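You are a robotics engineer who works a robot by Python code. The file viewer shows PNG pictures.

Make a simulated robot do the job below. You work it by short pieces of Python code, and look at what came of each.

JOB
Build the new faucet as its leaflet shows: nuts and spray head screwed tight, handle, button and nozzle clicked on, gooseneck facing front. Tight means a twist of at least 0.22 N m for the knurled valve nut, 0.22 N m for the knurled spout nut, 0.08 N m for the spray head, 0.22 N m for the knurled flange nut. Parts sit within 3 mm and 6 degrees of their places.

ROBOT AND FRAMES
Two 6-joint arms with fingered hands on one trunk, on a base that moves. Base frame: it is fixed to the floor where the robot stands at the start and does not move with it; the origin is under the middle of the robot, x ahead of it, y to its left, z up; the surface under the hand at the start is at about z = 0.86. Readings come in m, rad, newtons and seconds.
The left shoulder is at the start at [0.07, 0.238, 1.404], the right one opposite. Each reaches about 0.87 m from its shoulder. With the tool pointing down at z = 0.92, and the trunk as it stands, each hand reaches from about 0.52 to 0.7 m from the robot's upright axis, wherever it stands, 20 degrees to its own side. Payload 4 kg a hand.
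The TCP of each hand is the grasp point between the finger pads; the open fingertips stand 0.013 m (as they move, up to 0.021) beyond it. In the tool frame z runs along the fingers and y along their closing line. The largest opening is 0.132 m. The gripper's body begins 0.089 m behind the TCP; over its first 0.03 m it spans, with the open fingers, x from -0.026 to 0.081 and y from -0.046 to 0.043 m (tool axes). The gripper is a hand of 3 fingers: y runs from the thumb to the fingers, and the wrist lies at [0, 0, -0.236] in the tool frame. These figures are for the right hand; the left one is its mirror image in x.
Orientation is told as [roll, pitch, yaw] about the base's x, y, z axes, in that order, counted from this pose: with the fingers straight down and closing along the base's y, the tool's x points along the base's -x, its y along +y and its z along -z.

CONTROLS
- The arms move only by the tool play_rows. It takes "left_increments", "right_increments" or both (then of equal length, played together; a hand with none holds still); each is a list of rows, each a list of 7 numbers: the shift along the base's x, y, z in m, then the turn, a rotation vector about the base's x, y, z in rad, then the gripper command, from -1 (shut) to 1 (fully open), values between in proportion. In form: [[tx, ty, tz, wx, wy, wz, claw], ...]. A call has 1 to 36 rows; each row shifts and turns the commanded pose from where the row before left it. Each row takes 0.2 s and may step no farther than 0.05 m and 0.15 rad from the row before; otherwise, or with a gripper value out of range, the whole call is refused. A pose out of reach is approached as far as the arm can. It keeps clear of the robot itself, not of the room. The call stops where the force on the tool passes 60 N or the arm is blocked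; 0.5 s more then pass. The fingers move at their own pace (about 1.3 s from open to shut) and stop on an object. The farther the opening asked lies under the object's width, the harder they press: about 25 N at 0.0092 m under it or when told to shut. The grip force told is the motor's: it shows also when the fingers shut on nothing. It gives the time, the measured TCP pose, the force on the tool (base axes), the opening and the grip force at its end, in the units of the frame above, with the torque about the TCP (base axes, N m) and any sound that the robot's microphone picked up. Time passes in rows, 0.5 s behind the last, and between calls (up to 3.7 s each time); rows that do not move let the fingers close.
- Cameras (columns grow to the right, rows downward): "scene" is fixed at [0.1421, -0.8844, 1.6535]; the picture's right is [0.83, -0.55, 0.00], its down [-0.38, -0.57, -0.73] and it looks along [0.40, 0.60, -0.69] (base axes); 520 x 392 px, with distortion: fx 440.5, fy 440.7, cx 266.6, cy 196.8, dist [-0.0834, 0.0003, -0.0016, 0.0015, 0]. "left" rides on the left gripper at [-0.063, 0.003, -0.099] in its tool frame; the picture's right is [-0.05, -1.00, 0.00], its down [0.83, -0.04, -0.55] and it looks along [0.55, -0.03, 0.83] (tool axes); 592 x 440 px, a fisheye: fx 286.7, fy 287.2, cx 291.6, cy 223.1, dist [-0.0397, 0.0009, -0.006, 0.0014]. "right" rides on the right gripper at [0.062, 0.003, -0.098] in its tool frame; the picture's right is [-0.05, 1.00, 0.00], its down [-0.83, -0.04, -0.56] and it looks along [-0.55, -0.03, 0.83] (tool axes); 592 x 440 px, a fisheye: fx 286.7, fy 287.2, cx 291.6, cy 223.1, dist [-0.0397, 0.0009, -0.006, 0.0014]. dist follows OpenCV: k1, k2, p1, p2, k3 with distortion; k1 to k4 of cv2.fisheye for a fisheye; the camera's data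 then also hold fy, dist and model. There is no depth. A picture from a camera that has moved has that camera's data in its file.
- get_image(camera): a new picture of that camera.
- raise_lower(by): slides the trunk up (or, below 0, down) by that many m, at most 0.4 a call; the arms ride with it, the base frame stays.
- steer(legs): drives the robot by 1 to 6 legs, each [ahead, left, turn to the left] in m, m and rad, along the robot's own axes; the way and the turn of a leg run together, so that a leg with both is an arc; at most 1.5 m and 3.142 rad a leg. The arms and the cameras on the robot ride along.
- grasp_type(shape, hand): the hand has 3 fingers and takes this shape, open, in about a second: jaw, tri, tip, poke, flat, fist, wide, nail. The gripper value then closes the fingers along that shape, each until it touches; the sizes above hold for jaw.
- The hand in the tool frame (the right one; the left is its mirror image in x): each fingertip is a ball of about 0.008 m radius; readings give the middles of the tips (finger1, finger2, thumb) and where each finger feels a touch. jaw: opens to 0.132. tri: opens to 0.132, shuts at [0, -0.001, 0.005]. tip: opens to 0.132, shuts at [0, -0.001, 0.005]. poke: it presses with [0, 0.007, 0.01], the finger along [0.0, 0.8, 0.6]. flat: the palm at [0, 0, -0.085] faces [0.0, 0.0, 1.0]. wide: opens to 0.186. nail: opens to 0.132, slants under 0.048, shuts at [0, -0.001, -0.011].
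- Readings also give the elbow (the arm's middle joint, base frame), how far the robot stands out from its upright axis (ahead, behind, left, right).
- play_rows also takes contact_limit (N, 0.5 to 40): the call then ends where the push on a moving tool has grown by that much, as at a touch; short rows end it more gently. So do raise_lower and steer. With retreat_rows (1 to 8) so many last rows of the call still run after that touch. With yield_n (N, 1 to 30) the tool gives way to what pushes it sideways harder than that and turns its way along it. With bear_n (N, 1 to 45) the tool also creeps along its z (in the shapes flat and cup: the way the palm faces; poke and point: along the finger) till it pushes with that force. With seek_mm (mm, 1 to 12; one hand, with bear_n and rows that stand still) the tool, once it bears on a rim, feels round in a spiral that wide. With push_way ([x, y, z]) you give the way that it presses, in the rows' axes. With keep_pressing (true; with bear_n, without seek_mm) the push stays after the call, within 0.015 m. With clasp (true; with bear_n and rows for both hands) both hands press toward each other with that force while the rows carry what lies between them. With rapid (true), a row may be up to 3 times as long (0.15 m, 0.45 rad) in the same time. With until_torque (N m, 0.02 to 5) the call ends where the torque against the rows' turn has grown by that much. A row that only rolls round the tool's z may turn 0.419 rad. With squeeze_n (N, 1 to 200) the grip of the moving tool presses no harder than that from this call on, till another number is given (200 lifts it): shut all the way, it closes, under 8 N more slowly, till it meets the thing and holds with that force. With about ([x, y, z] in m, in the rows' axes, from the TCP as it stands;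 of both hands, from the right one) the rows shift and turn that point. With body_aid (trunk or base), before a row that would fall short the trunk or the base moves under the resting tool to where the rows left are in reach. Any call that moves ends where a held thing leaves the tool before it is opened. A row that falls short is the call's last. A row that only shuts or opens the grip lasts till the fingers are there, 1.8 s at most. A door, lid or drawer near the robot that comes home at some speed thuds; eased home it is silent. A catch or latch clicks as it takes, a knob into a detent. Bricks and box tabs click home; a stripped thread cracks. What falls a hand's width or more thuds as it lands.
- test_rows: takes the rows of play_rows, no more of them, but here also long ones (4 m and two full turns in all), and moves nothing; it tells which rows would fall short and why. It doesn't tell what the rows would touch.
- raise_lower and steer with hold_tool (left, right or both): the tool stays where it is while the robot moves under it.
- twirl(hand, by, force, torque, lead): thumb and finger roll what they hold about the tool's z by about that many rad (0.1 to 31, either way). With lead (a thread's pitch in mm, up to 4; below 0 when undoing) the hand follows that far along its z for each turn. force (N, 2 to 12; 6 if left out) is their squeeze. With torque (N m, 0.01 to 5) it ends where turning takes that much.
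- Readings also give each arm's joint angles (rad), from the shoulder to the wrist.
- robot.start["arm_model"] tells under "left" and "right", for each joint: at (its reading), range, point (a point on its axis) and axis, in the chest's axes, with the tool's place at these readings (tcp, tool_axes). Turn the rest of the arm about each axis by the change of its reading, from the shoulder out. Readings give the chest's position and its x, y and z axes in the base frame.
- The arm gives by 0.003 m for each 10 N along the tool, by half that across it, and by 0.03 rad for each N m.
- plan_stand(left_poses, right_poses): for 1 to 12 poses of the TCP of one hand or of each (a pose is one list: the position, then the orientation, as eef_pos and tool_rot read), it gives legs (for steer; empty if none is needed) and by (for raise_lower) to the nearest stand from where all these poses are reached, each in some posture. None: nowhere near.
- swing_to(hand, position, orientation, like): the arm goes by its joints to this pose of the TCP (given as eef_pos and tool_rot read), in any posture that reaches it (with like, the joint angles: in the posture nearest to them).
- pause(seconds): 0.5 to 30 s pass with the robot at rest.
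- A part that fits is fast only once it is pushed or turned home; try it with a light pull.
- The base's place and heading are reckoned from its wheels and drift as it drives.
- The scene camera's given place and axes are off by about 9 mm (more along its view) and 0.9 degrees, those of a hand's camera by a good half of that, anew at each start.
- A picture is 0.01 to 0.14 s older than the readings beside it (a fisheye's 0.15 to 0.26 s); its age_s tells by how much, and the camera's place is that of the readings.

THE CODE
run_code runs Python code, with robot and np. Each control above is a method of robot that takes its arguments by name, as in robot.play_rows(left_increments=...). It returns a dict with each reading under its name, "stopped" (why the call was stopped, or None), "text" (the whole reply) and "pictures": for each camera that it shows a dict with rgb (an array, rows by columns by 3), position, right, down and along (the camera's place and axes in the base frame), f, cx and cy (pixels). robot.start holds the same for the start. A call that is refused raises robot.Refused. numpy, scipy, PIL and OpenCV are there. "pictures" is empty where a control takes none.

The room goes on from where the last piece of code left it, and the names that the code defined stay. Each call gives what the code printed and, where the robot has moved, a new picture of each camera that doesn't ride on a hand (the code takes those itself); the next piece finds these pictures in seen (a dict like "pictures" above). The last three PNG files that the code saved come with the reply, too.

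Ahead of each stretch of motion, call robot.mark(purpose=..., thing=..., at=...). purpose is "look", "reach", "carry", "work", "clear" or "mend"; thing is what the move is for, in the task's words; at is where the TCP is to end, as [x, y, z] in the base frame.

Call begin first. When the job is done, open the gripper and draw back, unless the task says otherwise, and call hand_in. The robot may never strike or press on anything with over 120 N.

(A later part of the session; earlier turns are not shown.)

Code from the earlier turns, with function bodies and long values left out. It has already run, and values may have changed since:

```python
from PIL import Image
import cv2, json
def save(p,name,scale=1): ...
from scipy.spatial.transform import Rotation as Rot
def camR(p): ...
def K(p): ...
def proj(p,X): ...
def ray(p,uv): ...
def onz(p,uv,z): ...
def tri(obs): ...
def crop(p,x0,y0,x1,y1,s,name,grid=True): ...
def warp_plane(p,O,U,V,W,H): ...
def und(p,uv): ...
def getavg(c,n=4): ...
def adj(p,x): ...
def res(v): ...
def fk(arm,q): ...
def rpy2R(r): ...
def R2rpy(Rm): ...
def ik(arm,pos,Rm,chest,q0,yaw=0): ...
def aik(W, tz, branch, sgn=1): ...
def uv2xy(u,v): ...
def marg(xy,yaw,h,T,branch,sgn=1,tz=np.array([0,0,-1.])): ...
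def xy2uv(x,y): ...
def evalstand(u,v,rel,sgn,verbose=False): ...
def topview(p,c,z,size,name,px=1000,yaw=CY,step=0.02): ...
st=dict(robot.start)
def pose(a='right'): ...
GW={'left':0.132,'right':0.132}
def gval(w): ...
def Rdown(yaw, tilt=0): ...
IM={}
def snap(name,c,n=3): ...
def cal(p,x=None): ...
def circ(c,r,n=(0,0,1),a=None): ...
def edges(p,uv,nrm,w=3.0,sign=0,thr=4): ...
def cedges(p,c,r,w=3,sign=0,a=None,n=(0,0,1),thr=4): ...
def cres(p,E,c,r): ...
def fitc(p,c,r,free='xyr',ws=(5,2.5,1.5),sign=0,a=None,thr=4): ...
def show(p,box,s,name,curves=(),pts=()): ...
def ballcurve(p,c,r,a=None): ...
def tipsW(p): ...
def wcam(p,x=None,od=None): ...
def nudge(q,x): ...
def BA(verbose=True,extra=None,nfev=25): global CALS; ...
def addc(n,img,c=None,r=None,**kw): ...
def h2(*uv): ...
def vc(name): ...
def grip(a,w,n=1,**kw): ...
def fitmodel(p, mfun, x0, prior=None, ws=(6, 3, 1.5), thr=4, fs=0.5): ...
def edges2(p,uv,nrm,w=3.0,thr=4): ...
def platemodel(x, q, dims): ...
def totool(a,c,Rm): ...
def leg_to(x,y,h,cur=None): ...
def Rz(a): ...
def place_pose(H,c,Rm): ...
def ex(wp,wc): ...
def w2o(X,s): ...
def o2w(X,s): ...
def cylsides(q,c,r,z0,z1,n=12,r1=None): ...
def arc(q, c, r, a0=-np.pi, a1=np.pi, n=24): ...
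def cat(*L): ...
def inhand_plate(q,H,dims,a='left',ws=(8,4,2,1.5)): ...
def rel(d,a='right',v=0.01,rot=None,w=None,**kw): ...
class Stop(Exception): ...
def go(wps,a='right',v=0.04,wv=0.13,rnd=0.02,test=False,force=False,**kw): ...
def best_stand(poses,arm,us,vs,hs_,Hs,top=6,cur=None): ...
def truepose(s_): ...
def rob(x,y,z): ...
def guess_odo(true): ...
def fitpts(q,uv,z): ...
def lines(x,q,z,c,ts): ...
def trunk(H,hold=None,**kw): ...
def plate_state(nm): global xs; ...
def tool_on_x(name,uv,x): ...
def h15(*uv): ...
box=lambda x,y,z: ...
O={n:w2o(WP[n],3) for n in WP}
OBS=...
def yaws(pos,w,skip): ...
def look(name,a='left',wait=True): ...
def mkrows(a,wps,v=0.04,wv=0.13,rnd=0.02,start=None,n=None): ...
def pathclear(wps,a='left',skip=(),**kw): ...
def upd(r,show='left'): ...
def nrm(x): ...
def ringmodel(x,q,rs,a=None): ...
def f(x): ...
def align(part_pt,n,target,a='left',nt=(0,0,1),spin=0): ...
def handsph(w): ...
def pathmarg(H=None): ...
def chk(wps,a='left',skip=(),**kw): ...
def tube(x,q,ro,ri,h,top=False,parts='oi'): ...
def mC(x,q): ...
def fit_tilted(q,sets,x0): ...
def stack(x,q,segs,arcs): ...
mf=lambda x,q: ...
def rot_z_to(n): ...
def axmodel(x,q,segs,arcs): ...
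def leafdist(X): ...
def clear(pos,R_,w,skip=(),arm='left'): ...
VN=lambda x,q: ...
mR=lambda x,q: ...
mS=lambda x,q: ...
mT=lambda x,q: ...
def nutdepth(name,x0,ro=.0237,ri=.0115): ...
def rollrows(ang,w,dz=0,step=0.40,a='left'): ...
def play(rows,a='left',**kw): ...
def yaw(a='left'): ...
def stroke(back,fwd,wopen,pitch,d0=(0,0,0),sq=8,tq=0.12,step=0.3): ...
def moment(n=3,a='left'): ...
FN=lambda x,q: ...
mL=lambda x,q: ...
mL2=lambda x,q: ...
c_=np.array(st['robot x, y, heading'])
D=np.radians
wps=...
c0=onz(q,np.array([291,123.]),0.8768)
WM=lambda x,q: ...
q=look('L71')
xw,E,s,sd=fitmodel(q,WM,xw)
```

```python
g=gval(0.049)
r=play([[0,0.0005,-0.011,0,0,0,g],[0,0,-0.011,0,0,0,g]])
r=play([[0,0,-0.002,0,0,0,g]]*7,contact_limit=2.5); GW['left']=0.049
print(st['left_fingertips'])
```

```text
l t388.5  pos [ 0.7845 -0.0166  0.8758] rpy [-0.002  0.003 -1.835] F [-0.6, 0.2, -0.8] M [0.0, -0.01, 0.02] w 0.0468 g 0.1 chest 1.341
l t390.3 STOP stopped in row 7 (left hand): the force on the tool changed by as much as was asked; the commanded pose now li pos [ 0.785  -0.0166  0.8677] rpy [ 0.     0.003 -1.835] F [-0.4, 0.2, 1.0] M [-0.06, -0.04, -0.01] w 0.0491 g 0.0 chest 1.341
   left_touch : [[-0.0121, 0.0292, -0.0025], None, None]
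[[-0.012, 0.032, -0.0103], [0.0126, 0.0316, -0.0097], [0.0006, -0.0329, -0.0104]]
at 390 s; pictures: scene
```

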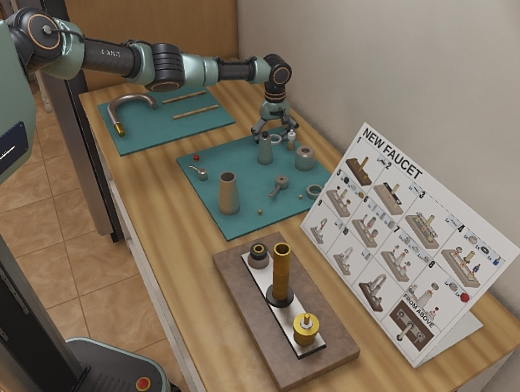

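```python
r=grip('left',0.0,squeeze_n=6,bear_n=2)
robot.mark(purpose='carry',thing='white washer',at=[0.4436,-0.4916,0.965])
g=gval(0.0)
r=play([[0,0,0.008,0,0,0,g]]*4)
q=look('L72')
c=q['tool'][0]+q['tool'][1]@np.array([0,0,-0.008])
WT=lambda x,q: cat(ringmodel(x,q,[.023,.0165]),tube(x,q,.023,.0165,.0078))
xn,E,s,sd=fitmodel(q,WT,np.r_[c,0,0],prior=lambda y:[y[3]/0.1,y[4]/0.1]); print(xn,s,sd,(xn[:3]-q['tool'][0])@q['tool'][1])
show(q,(190,120,400,320),5,'a.png',[WT(xn,q)[0]],E)
```

```text
l t391.6  pos [ 0.7836 -0.0154  0.8661] rpy [ 0.     0.003 -1.835] F [0.2, -0.3, 2.2] M [-0.03, 0.0, -0.03] w 0.0384 g 5.1 chest 1.341
   left_touch : [[-0.0091, 0.0203, -0.0099], [0.0102, 0.0205, -0.0095], [0.0026, -0.0221, -0.0099]]
l t392.8  pos [ 0.7843 -0.0157  0.8984] rpy [ 0.     0.003 -1.835] F [0.2, -0.6, -0.4] M [0.03, 0.04, 0.0] w 0.0381 g 5.4 chest 1.341
   left_touch : [[-0.0093, 0.0198, -0.0099], [0.0104, 0.0203, -0.0102], [0.0013, -0.0224, -0.0094]]
[ 0.7838 -0.0145  0.9078 -0.0095  0.0187] (163, 166, 0.2) [0.     0.0001 0.0002 0.0034 0.0036] [ 0.0012 -0.0009 -0.0096]
at 393 s; pictures: scene, a.png
```

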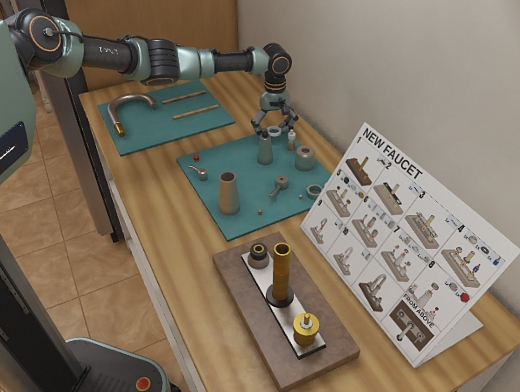

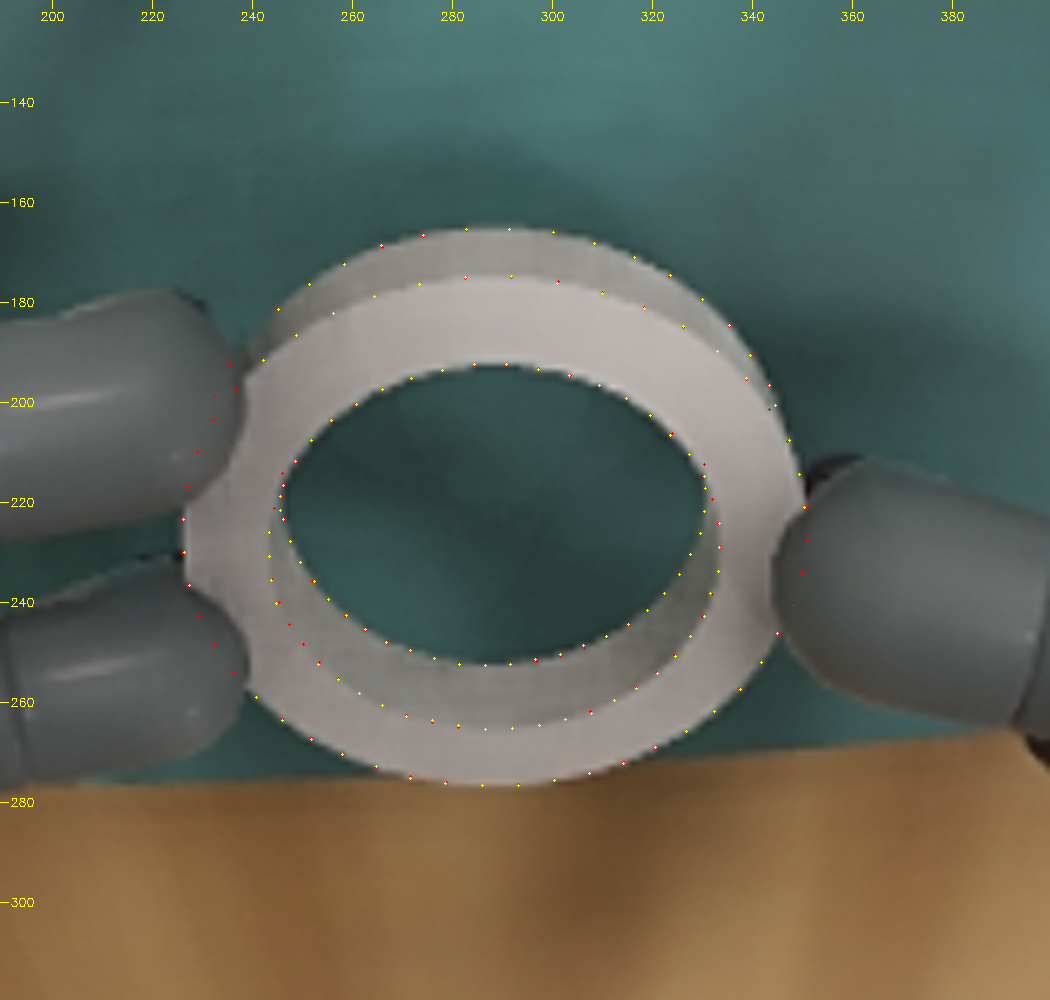

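```python
OBS.pop('wA',None)
r=trunk(1.485)
P_,R_=pose('left')
wps=[(np.array([0.70,-0.17,1.06]),Rdown(D(-120)),0.0),(np.array([0.58,-0.36,1.08]),Rdown(D(-148)),0.0),(np.array([0.4436,-0.4916,1.078]),Rdown(D(-170)),0.0),(np.array([0.4436,-0.4916,1.066]),Rdown(D(-170)),0.0)]
chk(wps,v=0.035); 
r=go(wps,'left',v=0.035)
q=look('L73')
c=q['tool'][0]+q['tool'][1]@np.array([0.0012,-0.0009,-0.0096])
xn,E,s,sd=fitmodel(q,WT,np.r_[c,0,0],prior=lambda y:[y[3]/0.1,y[4]/0.1]); print(xn,s,sd,(xn[:3]-q['tool'][0])@q['tool'][1])
show(q,(190,60,400,300),4,'a.png',[WT(xn,q)[0],circ(O['pC'],.0154)],E)
```

```text
l t395.6  pos [ 0.785  -0.0163  1.0411] rpy [ 0.     0.003 -1.835] F [1.0, -1.0, -0.3] M [0.0, -0.01, -0.02] w 0.0381 g 6.0 chest 1.484
   left_touch : [[-0.01, 0.0205, -0.01], [0.01, 0.0214, -0.0097], [0.0023, -0.0227, -0.0093]]
clear [98, 88, 88, 93, 104, 120, 122, 109, 104, 102, 108, 122, 138, 106, 75, 48, 31, 27, 18]
reach [29, 45, 59, 72, 83, 75, 62, 50, 39, 30, 22, 17, 14, 12, 12, 14, 18, 26, 33]
l t400.6  pos [ 0.4447 -0.4917  1.0678] rpy [-0.001  0.001 -2.965] F [1.4, 0.1, -0.1] M [0.0, 0.02, -0.02] w 0.0378 g 6.3 chest 1.484
   left_touch : [[-0.0088, 0.0199, -0.0094], [0.0104, 0.0206, -0.0085], [0.0016, -0.0221, -0.0089]]
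[ 0.4471 -0.4914  1.0736 -0.2278 -0.1268] (70, 87, 0.36) [0.0002 0.0001 0.0003 0.0099 0.0104] [ 0.0028 -0.0001 -0.0058]
at 401 s; pictures: scene, a.png
```

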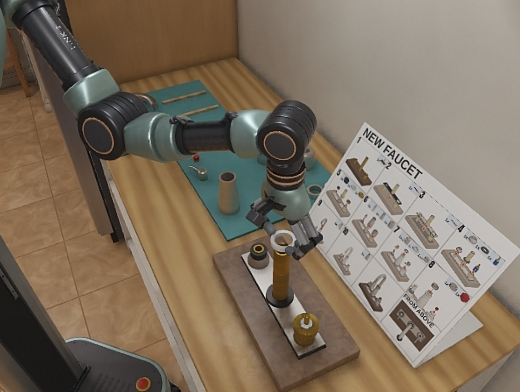

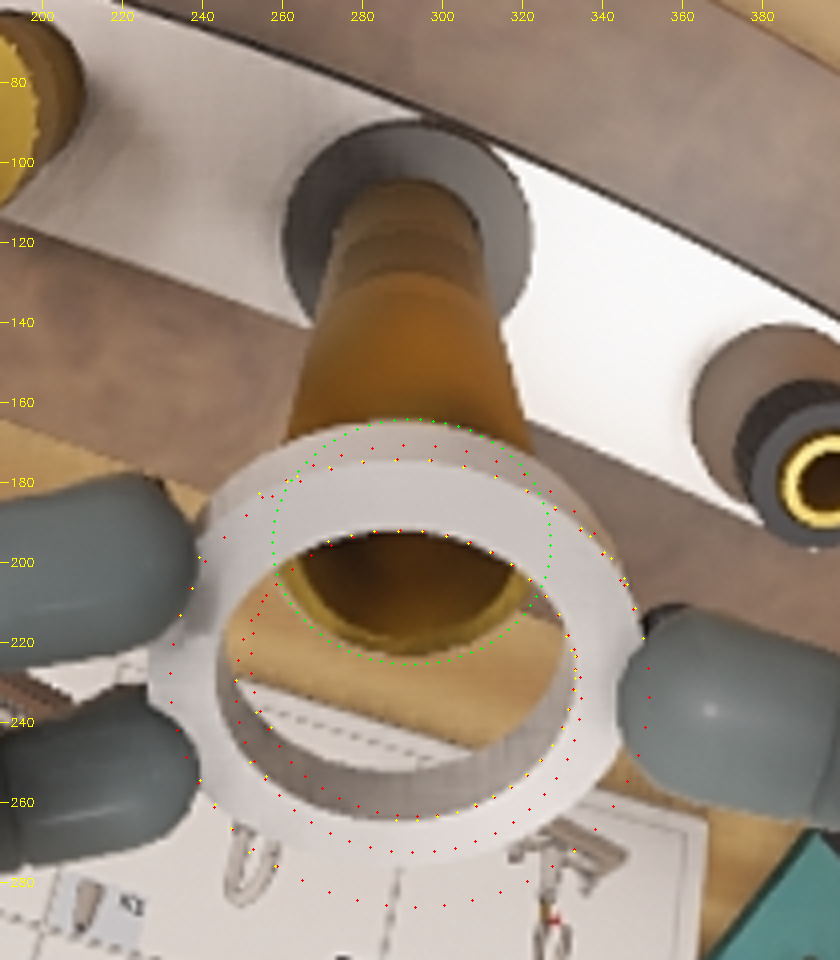

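```python
WT2=lambda x,q: cat(ringmodel(x,q,[.0165]),tube(x,q,.023,.0165,.0078),arc(q,x[:3],.023,-1.1,1.1),arc(q,x[:3],.023,np.pi-1.1,np.pi+1.1))
c=q['tool'][0]+q['tool'][1]@np.array([0.001,-0.0009,-0.0086])
xn,E,s,sd=fitmodel(q,WT,np.r_[c,0,0],prior=lambda y:[y[3]/0.03,y[4]/0.03],ws=(2,1.5,1.2),thr=2); print(xn,s,sd,(xn[:3]-q['tool'][0])@q['tool'][1])
xc,E2,s,sd=fitmodel(q,mC,O['pC']+[-0.001,0,0],prior=lambda y:[(y[2]-1.05)/0.0005],ws=(4,2,1.5)); print(xc,s,sd)
show(q,(190,60,400,300),4,'a.png',[WT(xn,q)[0],mC(xc,q)[0]],E+E2)
```

```text
[ 0.4442 -0.491   1.078   0.0017 -0.0058] (41, 45, 0.36) [0.0002 0.0001 0.0003 0.0079 0.0092] [ 0.     -0.0011 -0.0102]
[ 0.4424 -0.4924  1.0501] (38, 45, 0.43) [0.0002 0.0001 0.0003]
at 401 s; pictures: a.png
```

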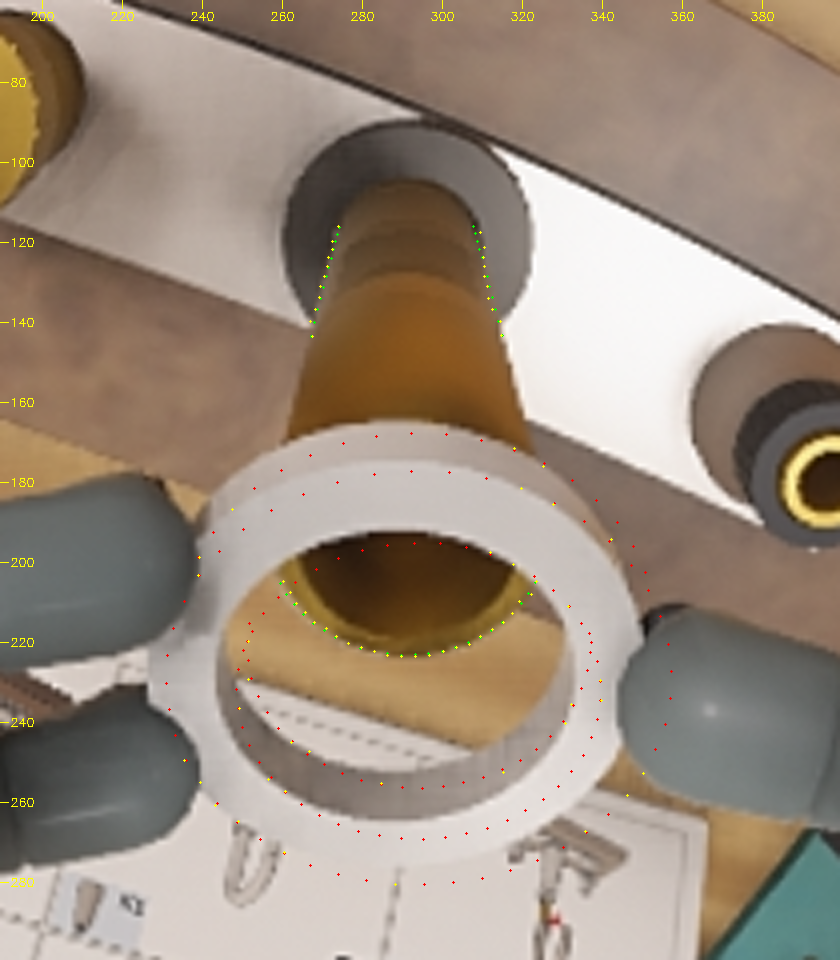

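```python
def carry_over(x,qa,qb):
    Ca=camR(qa);Cb=camR(qb); D_=Cb@Ca.T
    p=qb['position']+D_@(x[:3]-qa['position']); n=D_@nrm(x); return np.r_[p,n[0]/n[2],n[1]/n[2]]
qa=cal(IM['L72']); xa=np.array([0.7838,-0.0145,0.9078,-0.0095,0.0187])
x0=carry_over(xa,qa,q); print(x0)
xn,E,s,sd=fitmodel(q,WT,x0,prior=lambda y:[y[3]/0.03,y[4]/0.03],ws=(3,1.5,1.2),thr=2); print(xn,s,sd,(xn[:3]-q['tool'][0])@q['tool'][1])
show(q,(190,60,400,300),4,'a.png',[WT(xn,q)[0],mC(xc,q)[0]],E+E2)
```

```text
[ 0.4444 -0.4931  1.0764  0.0162  0.0185]
[ 0.4444 -0.4931  1.0761  0.0189  0.0178] (160, 161, 0.21) [0.0001 0.     0.0001 0.0035 0.0034] [-0.0002  0.0011 -0.0083]
at 401 s; pictures: a.png
```

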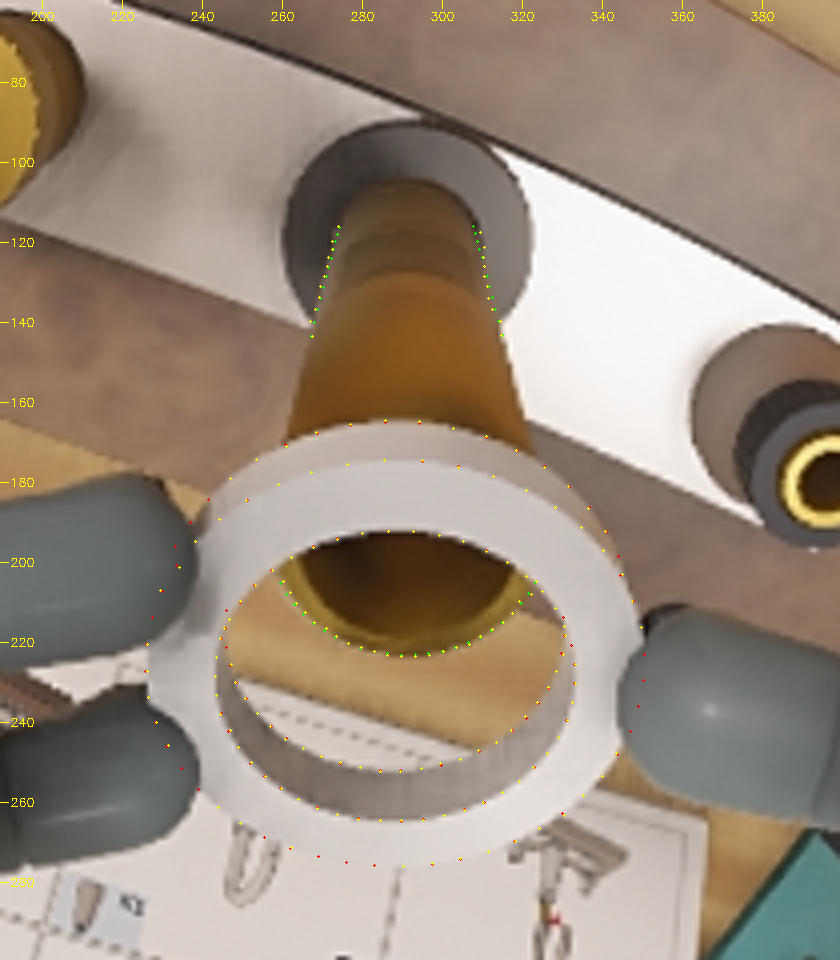

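```python
qa=q; xa=xn.copy()
r=play([[-0.0008,0.0004,-0.007,0,0,0,g],[-0.0008,0.0003,-0.007,0,0,0,g]])
q=look('L74')
xn,E,s,sd=fitmodel(q,WT,carry_over(xa,qa,q),prior=lambda y:[y[3]/0.03,y[4]/0.03],ws=(3,1.5,1.2),thr=2); print(xn,s,sd)
mC2=lambda x,q: cat(cylsides(q,x,.0154,.91,1.0),arc(q,x[:3],.0154,np.pi-1.4,np.pi+1.4),arc(q,x[:3],.012,np.pi-1.4,np.pi+1.4),arc(q,[x[0],x[1],.909],.027,-1.6,1.6))
xc,E2,s,sd=fitmodel(q,mC2,xc,prior=lambda y:[(y[2]-1.05)/0.002],ws=(4,2,1.5)); print(xc,s,sd)
show(q,(190,60,400,300),4,'a.png',[WT(xn,q)[0],mC2(xc,q)[0]],E+E2)
```

```text
l t401.8  pos [ 0.442  -0.4915  1.0534] rpy [-0.001  0.001 -2.964] F [-0.2, 0.7, -0.7] M [0.02, -0.03, 0.02] w 0.0379 g 5.9 chest 1.484
   left_touch : [[-0.009, 0.0199, -0.0094], [0.0103, 0.0211, -0.0096], [0.0021, -0.0222, -0.0086]]
[ 0.4421 -0.4917  1.0637  0.0047 -0.0007] (164, 165, 0.25) [0.0001 0.     0.0001 0.0039 0.0034]
[ 0.4407 -0.4925  1.0533] (50, 65, 0.36) [0.0002 0.0001 0.0003]
at 402 s; pictures: scene, a.png
```

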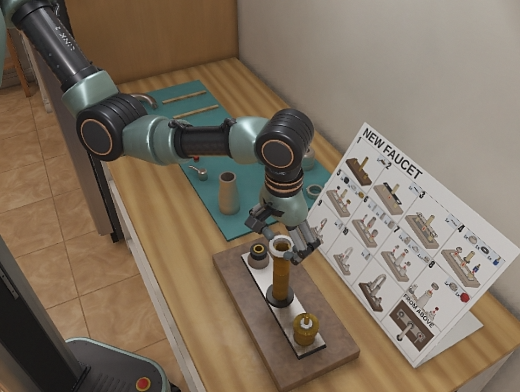

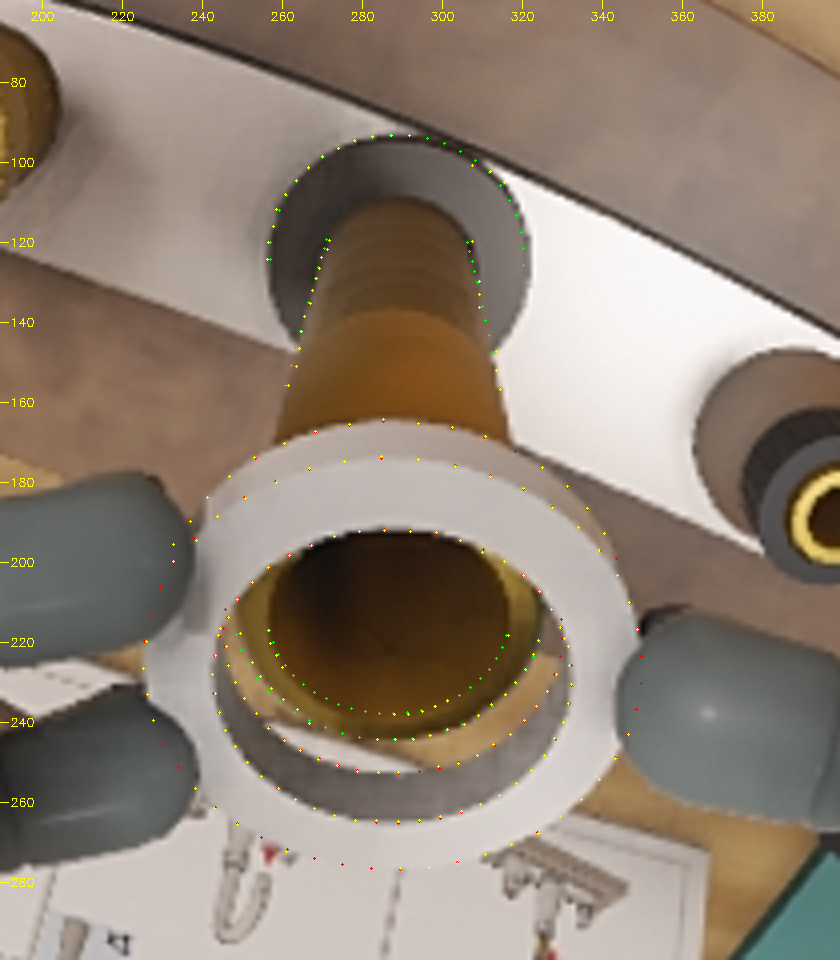

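```python
r=play([[-0.0007,-0.0008,-0.001,0,0,0,g]]+[[0,0,-0.002,0,0,0,g]]*3+[[0,0,-0.004,0,0,0,g]]*3,contact_limit=2.0)
qa=q; xa=xn.copy(); q=look('L75')
xn,E,s,sd=fitmodel(q,WT,carry_over(xa,qa,q),prior=lambda y:[y[3]/0.03,y[4]/0.03],ws=(3,1.5,1.2),thr=2); print(xn,s,sd)
show(q,(190,60,400,300),4,'a.png',[WT(xn,q)[0]],E)
```

```text
l t404.2 STOP stopped in row 7 (left hand): the force on the tool changed by as much as was asked; the commanded pose now li pos [ 0.441  -0.4917  1.0413] rpy [-0.001 -0.001 -2.964] F [-0.2, 0.9, -0.1] M [0.03, 0.01, 0.0] w 0.0371 g 6.3 chest 1.484
   left_touch : [[-0.0072, 0.0203, -0.0035], [0.0105, 0.0225, -0.0085], [0.003, -0.0228, -0.0068]]
[ 0.4417 -0.4913  1.0478 -0.1731 -0.0579] (139, 144, 0.23) [0.0001 0.     0.0001 0.0058 0.0058]
at 405 s; pictures: scene, a.png
```

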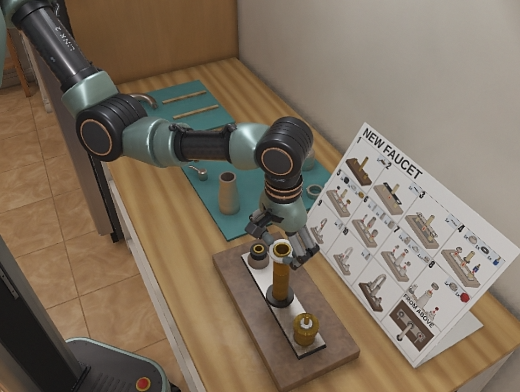

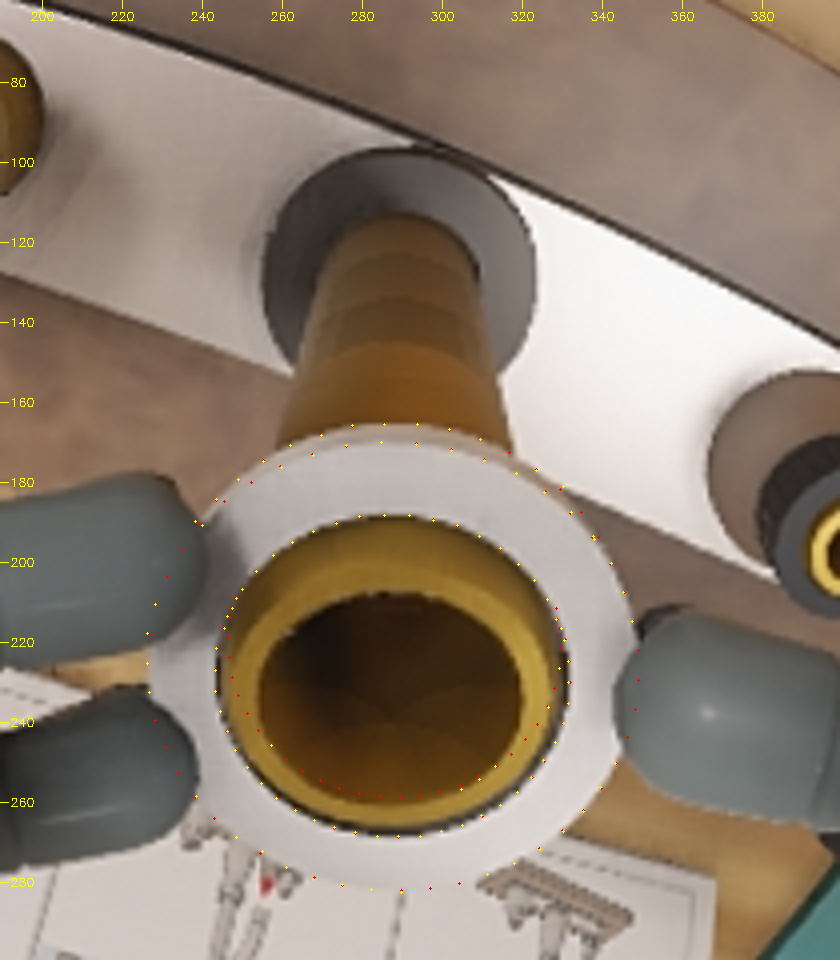

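```python
rv=np.cross(nrm(xn),[0,0,1])*0.85
ab=[float(t) for t in (q['tool'][1]@np.array([0,0,-0.003]))]
r=play([[0.0002,0,0,*map(float,rv/3),g]]*3,about=ab)
qa=q; xa=xn.copy(); q=look('L76')
xn,E,s,sd=fitmodel(q,WT,carry_over(xa,qa,q),prior=lambda y:[y[3]/0.1,y[4]/0.1],ws=(4,2,1.2),thr=2); print(xn,s,sd)
show(q,(190,60,400,300),4,'a.png',[WT(xn,q)[0]],E)
```

```text
l t405.6  pos [ 0.441  -0.4928  1.0412] rpy [ 0.025 -0.146 -2.968] F [0.4, 1.0, -0.8] M [0.0, -0.02, -0.03] w 0.037 g 6.3 chest 1.484
   left_touch : [[-0.0071, 0.0203, -0.0028], [0.0097, 0.0206, -0.0094], [0.0039, -0.0214, -0.0047]]
[ 0.4431 -0.4925  1.0483 -0.0698  0.0284] (147, 153, 0.27) [0.0001 0.     0.0002 0.0059 0.0063]
at 406 s; pictures: scene, a.png
```

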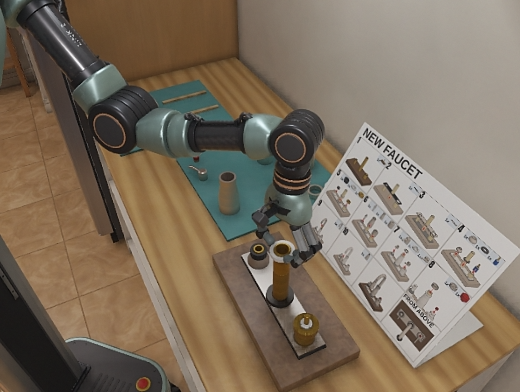

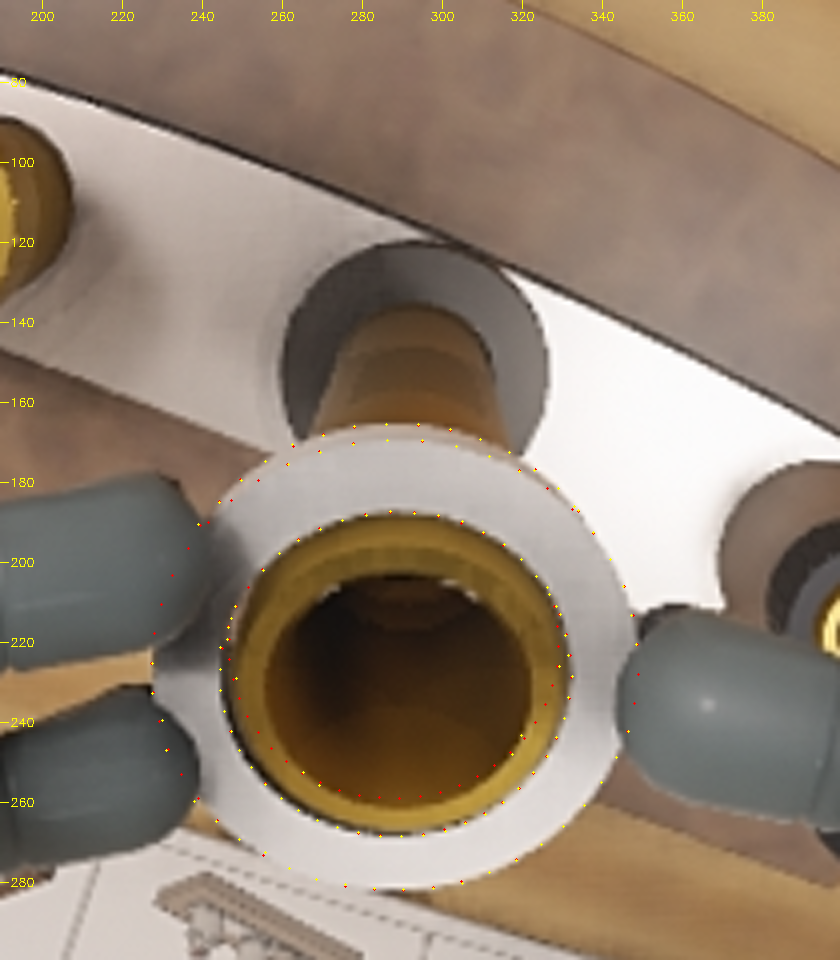

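```python
rows=[[0,0,-0.005,0,0,0,g]]*14
print(robot.test_rows(left_increments=rows)['text'][:100])
r=play(rows,contact_limit=3.0)
q=look('L77'); crop(q,190,60,400,330,4,'a.png')
```

```text
every row is in reach
left fingertips at the last pose, as now bent (base frame): [[0.435, -0.518, 0
l t409.3  pos [ 0.4419 -0.4923  0.97  ] rpy [ 0.025 -0.144 -2.968] F [-0.3, -0.5, 0.1] M [0.0, 0.04, 0.05] w 0.0364 g 4.6 chest 1.484
   left_touch : [[-0.0067, 0.0199, -0.0043], [0.0096, 0.0212, -0.0092], [0.0041, -0.0221, -0.0055]]
at 410 s; pictures: scene, a.png
```

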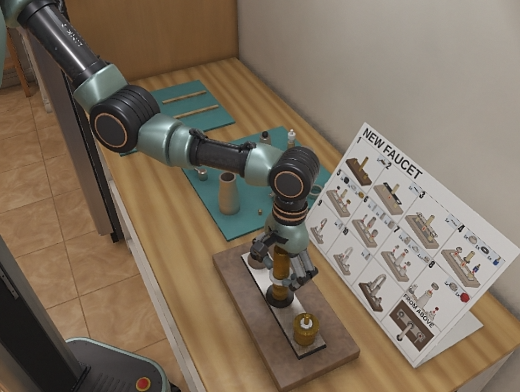

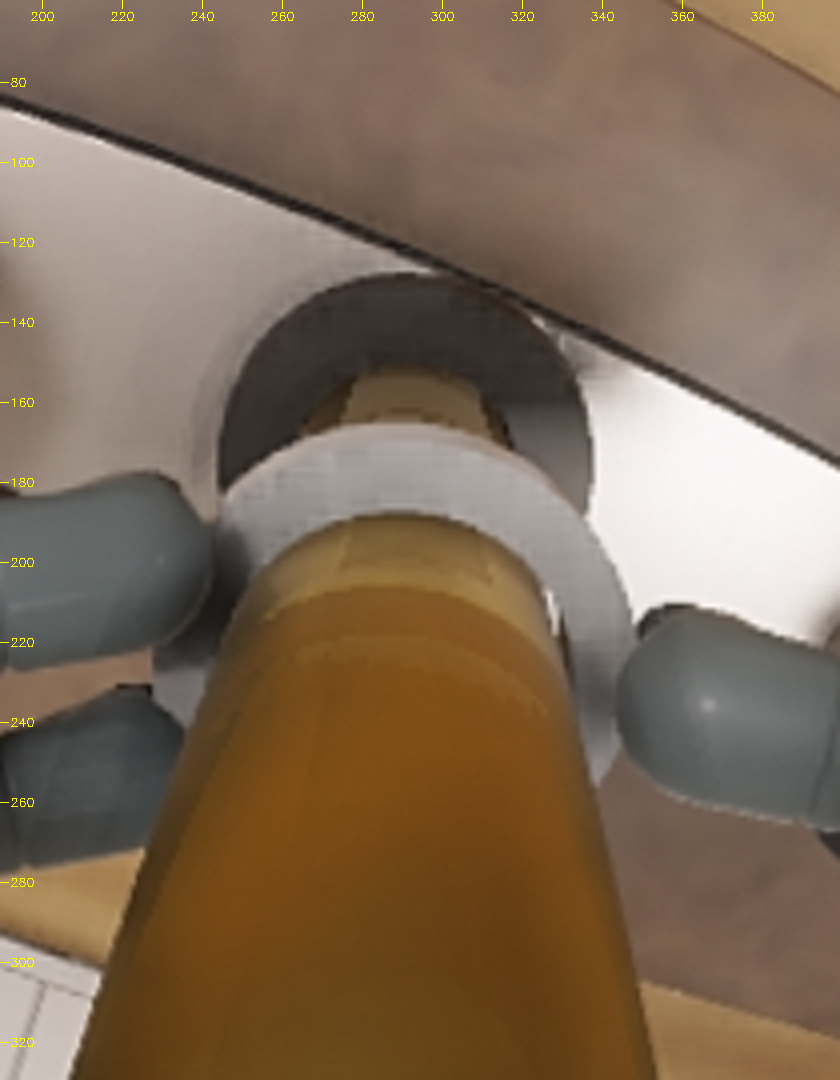

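```python
robot.mark(purpose='clear',thing='white washer',at=[0.4436,-0.4916,1.08])
r=grip('left',0.058)
q=look('L78'); crop(q,190,60,400,330,4,'a.png')
```

```text
l t411.3  pos [ 0.4417 -0.4923  0.9701] rpy [ 0.025 -0.144 -2.968] F [-0.2, 0.6, -0.5] M [0.0, 0.03, -0.01] w 0.058 g 0.1 chest 1.484
   left_mean force : [-0.01, -0.16, 0.15]
at 412 s; pictures: scene, a.png
```

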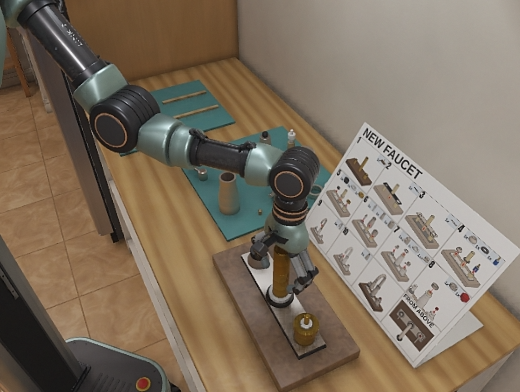

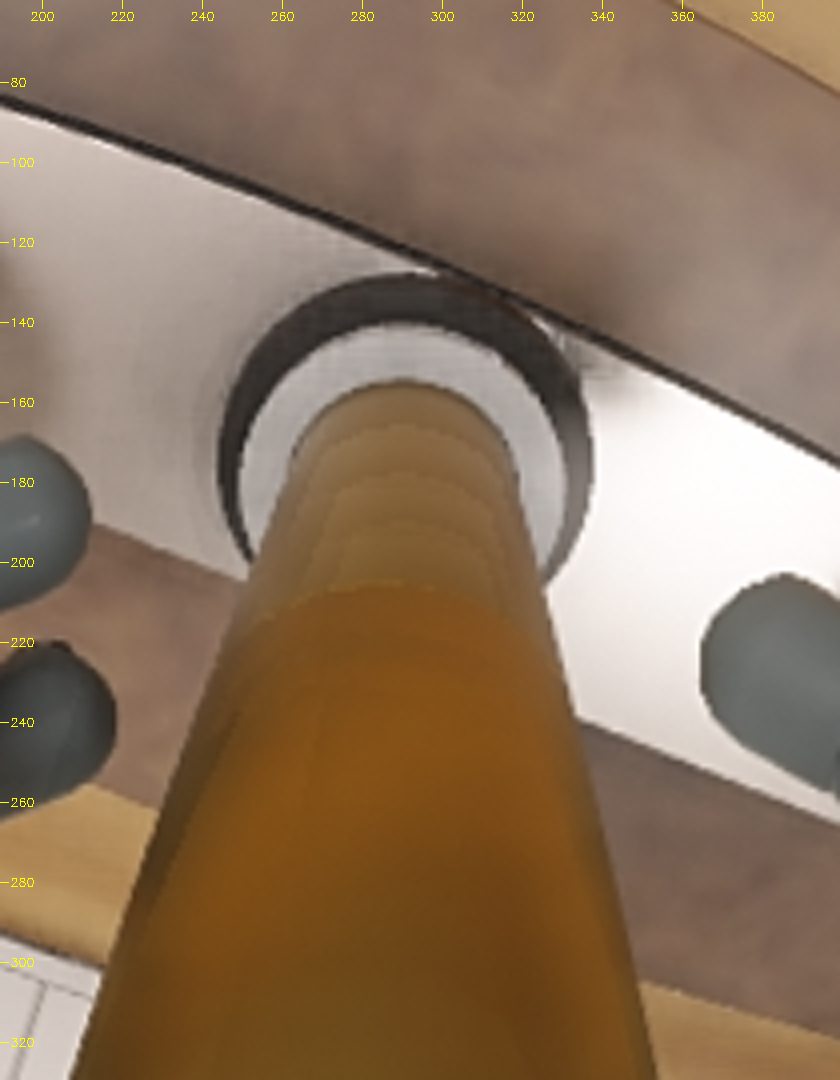

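```python
m=lambda x,q: arc(q,x[:3],.023,-1.9,1.9)
x,E,s,sd=fitmodel(q,m,[0.4425,-0.4925,0.917]); print(x,s,sd)
m=lambda x,q: arc(q,x[:3],.0272,-1.9,1.9)
x,E,s,sd=fitmodel(q,m,[0.4425,-0.4925,0.908]); print(x,s,sd)
OBS['pC']=[np.array([0.4430,-0.492,0.016,1.052]),np.array([0.443,-0.492,0.028,0.917])]
for z in (1.10,1.11,1.12,1.13,1.14):
    print(z,[int(1000*marg(c_[:2],c_[2],H,np.array([[0.443,-0.492,z]]),0,1)[0][0]) for H in (1.47,1.485,1.495)])
P_,R_=pose('left')
wps=[(np.array([0.4425,-0.492,1.03]),Rdown(D(-170)),0.07),(np.array([0.4435,-0.49,1.085]),Rdown(D(-168)),0.07),(np.array([0.49,-0.38,1.085]),Rdown(D(-155)),0.07),(np.array([0.5188,-0.1863,1.02]),Rdown(D(-133)),0.07)]
chk(wps,v=0.035,rnd=0.01); go(wps,'left',v=0.035,rnd=0.01,test=True)
```

```text
[ 0.4424 -0.4923  0.9184] (23, 24, 0.41) [0.0002 0.0001 0.0012]
[ 0.4398 -0.4924  0.9144] (21, 22, 0.4) [0.0002 0.0001 0.0009]
1.1 [2, 12, 18]
1.11 [-3, 5, 12]
1.12 [-9, 0, 5]
1.13 [-15, -6, 0]
1.14 [-21, -12, -6]
clear [13, 18, 18, 27, 22, 31, 57, 85, 112, 94, 70, 53, 42, 40]
reach [54, 55, 39, 18, 6, -3, -10, -11, -7, 1, 15, 36, 63, 77]
14 left hand would fall short: row 7, 8 (row 7: joint 5 at its end (1 is at the shoulder); short by 0.035 m and 0.07 rad; another posture of the arm reaches the last pose; with body_aid the robot looks for a place from which the rows are in reach)
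left fingertips at the last pose, as now bent (base frame): [[0.537, -0.22, 1.024], [0.553, -0.202, 1.024], [0.49, -0.16, 1.025]]
at 412 s; pictures: scene
```

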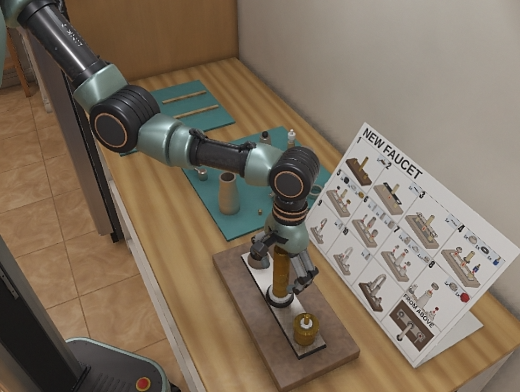

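```python
def Rlean(yaw,lean):
    R0=Rdown(yaw); return R0@Rot.from_rotvec([0,lean,0]).as_matrix()
Rb=Rlean(D(154),D(5)); print(Rb[:,2])
Rc=Rlean(D(117),D(5))
for z in (1.11,1.12,1.13,1.14):
    print(z,[int(1000*marg(c_[:2],c_[2],H,np.array([[0.443,-0.492,z]]),0,1,Rc[:,2][None])[0][0]) for H in (1.47,1.485,1.495)])
wps=[(np.array([0.4425,-0.492,1.03]),Rdown(D(-170)),0.07),(np.array([0.4445,-0.49,1.08]),Rlean(D(-170),D(2)),0.07),(np.array([0.50,-0.43,1.075]),Rlean(D(-180),D(4)),0.07),(np.array([0.53,-0.3,1.03]),Rlean(D(165),D(5)),0.07),(np.array([0.5188,-0.1863,1.015])-Rb[:,2]*0,Rb,0.07)]
chk(wps,v=0.035,rnd=0.01); go(wps,'left',v=0.035,rnd=0.01,test=True)
```

```text
[ 0.0783 -0.0382 -0.9962]
1.11 [7, 17, 23]
1.12 [1, 11, 17]
1.13 [-4, 4, 11]
1.14 [-10, -1, 4]
clear [13, 18, 18, 21, 15, 29, 45, 65, 90, 70, 47, 36, 33, 35]
reach [54, 55, 40, 24, 21, 19, 19, 22, 28, 38, 46, 61, 85, 75]
14 every row is in reach
left fingertips at the last pose, as now bent (base frame): [[0.491, -0.214, 1.018], [0.512, -0.224, 1.02], [0.534, -0.152, 1.021]]
at 412 s; pictures: scene
```

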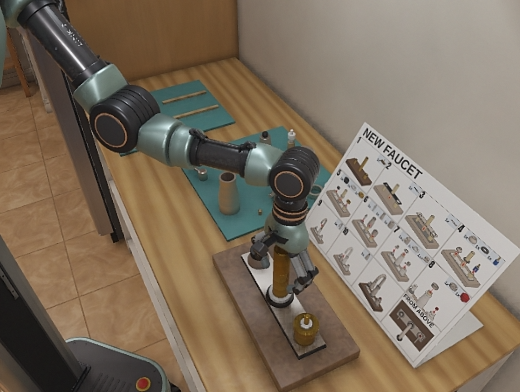

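```python
wps[1]=(np.array([0.4445,-0.49,1.092]),Rlean(D(-170),D(2)),0.07); wps[2]=(np.array([0.50,-0.43,1.08]),Rlean(D(-180),D(4)),0.07)
robot.mark(purpose='reach',thing='spout body',at=[0.5188,-0.1863,0.933])
r=go(wps,'left',v=0.03,rnd=0.01)
r=upd(robot.grasp_type(shape='tip',hand='left')); SHAPE='tip'; GW['left']=0.132
q=look('L79',wait=False); save(q,'a.png',2)
```

```text
l t415.7  pos [ 0.5186 -0.1852  1.0157] rpy [-0.002  0.082  2.684] F [-0.4, -0.4, -0.6] M [-0.01, 0.04, 0.02] w 0.0702 g 0.1 chest 1.484
l t416.6  pos [ 0.5187 -0.1853  1.0155] rpy [-0.004  0.08   2.684] F [0.0, 0.7, -0.4] M [0.02, -0.01, 0.02] w 0.1256 g 0.0 chest 1.484
at 417 s; pictures: scene, a.png
```

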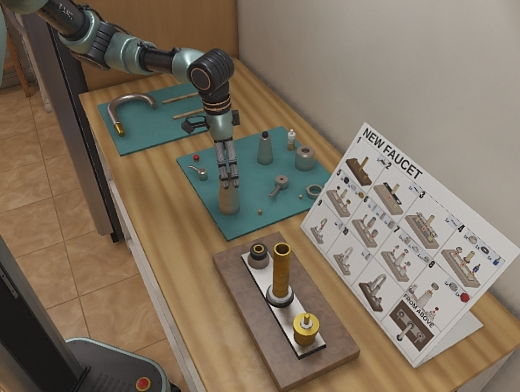

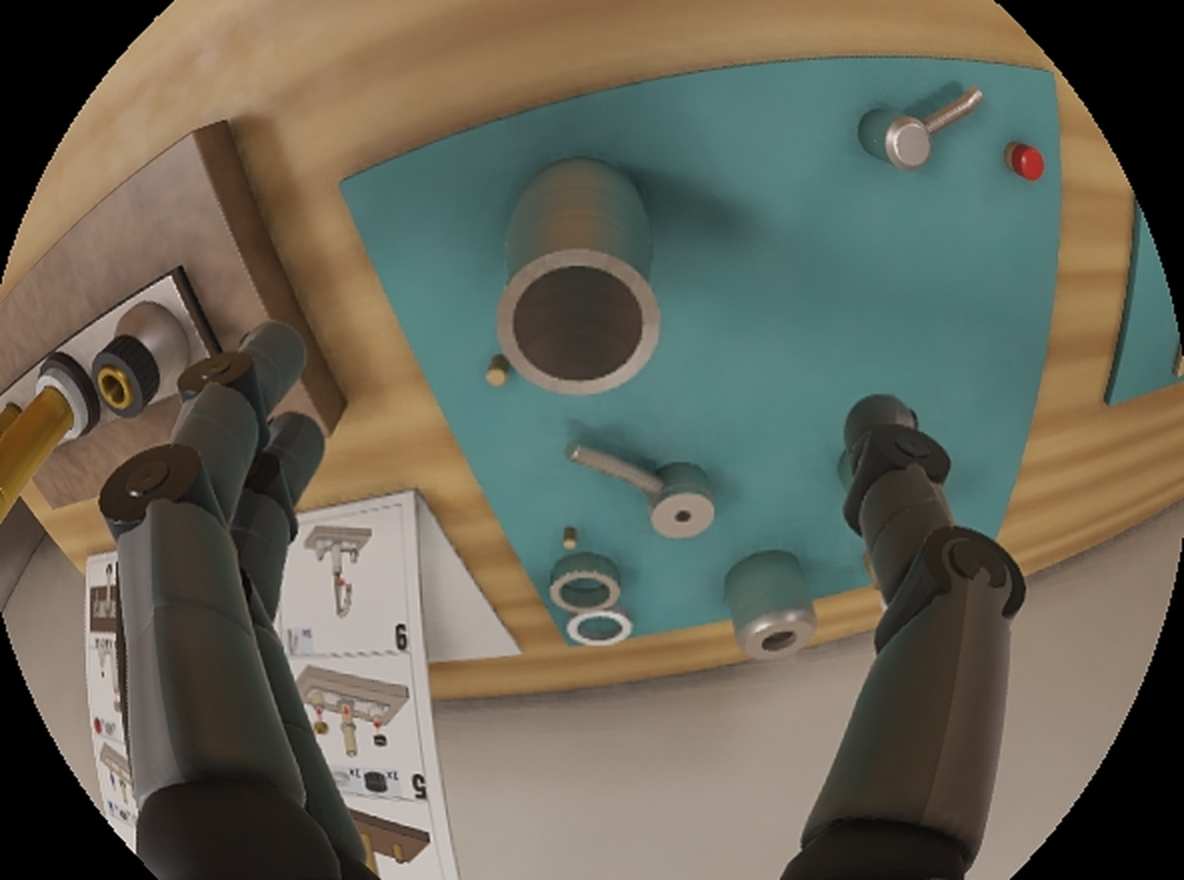

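```python
BM=lambda x,q: cat(ringmodel(np.r_[x[:3],0,0],q,[x[3],x[4]]),arc(q,[x[0],x[1],.869],x[5],-1.2,1.2))
xb,E,s,sd=fitmodel(q,BM,[0.5188,-0.1863,0.9734,.0205,.0163,.026]); print(xb,s,sd)
show(q,(220,60,360,210),6,'a.png',[BM(xb,q)[0]],E)
# leaflet views
for k,nm in (('L74','b.png'),('L76','c.png')):
    im=IM[k]['rgb'][230:440,100:480][::-1,::-1]
    Image.fromarray(cv2.resize(im,None,fx=3,fy=3,interpolation=cv2.INTER_CUBIC)).save(nm)
print([k for k in IM if not k.startswith('L')])
```

```text
[ 0.5146 -0.1856  0.9771  0.0205  0.0162  0.0258] (113, 114, 0.19) [0.0006 0.0003 0.0012 0.0002 0.0002 0.0005]
['R0', 'S0', 'S1', 'S2', 'S3', 'S4', 'S5', 'S6', 'S7', 'S8', 'S9', 'S10', 'S11', 'S12']
at 417 s; pictures: a.png, b.png, c.png
```

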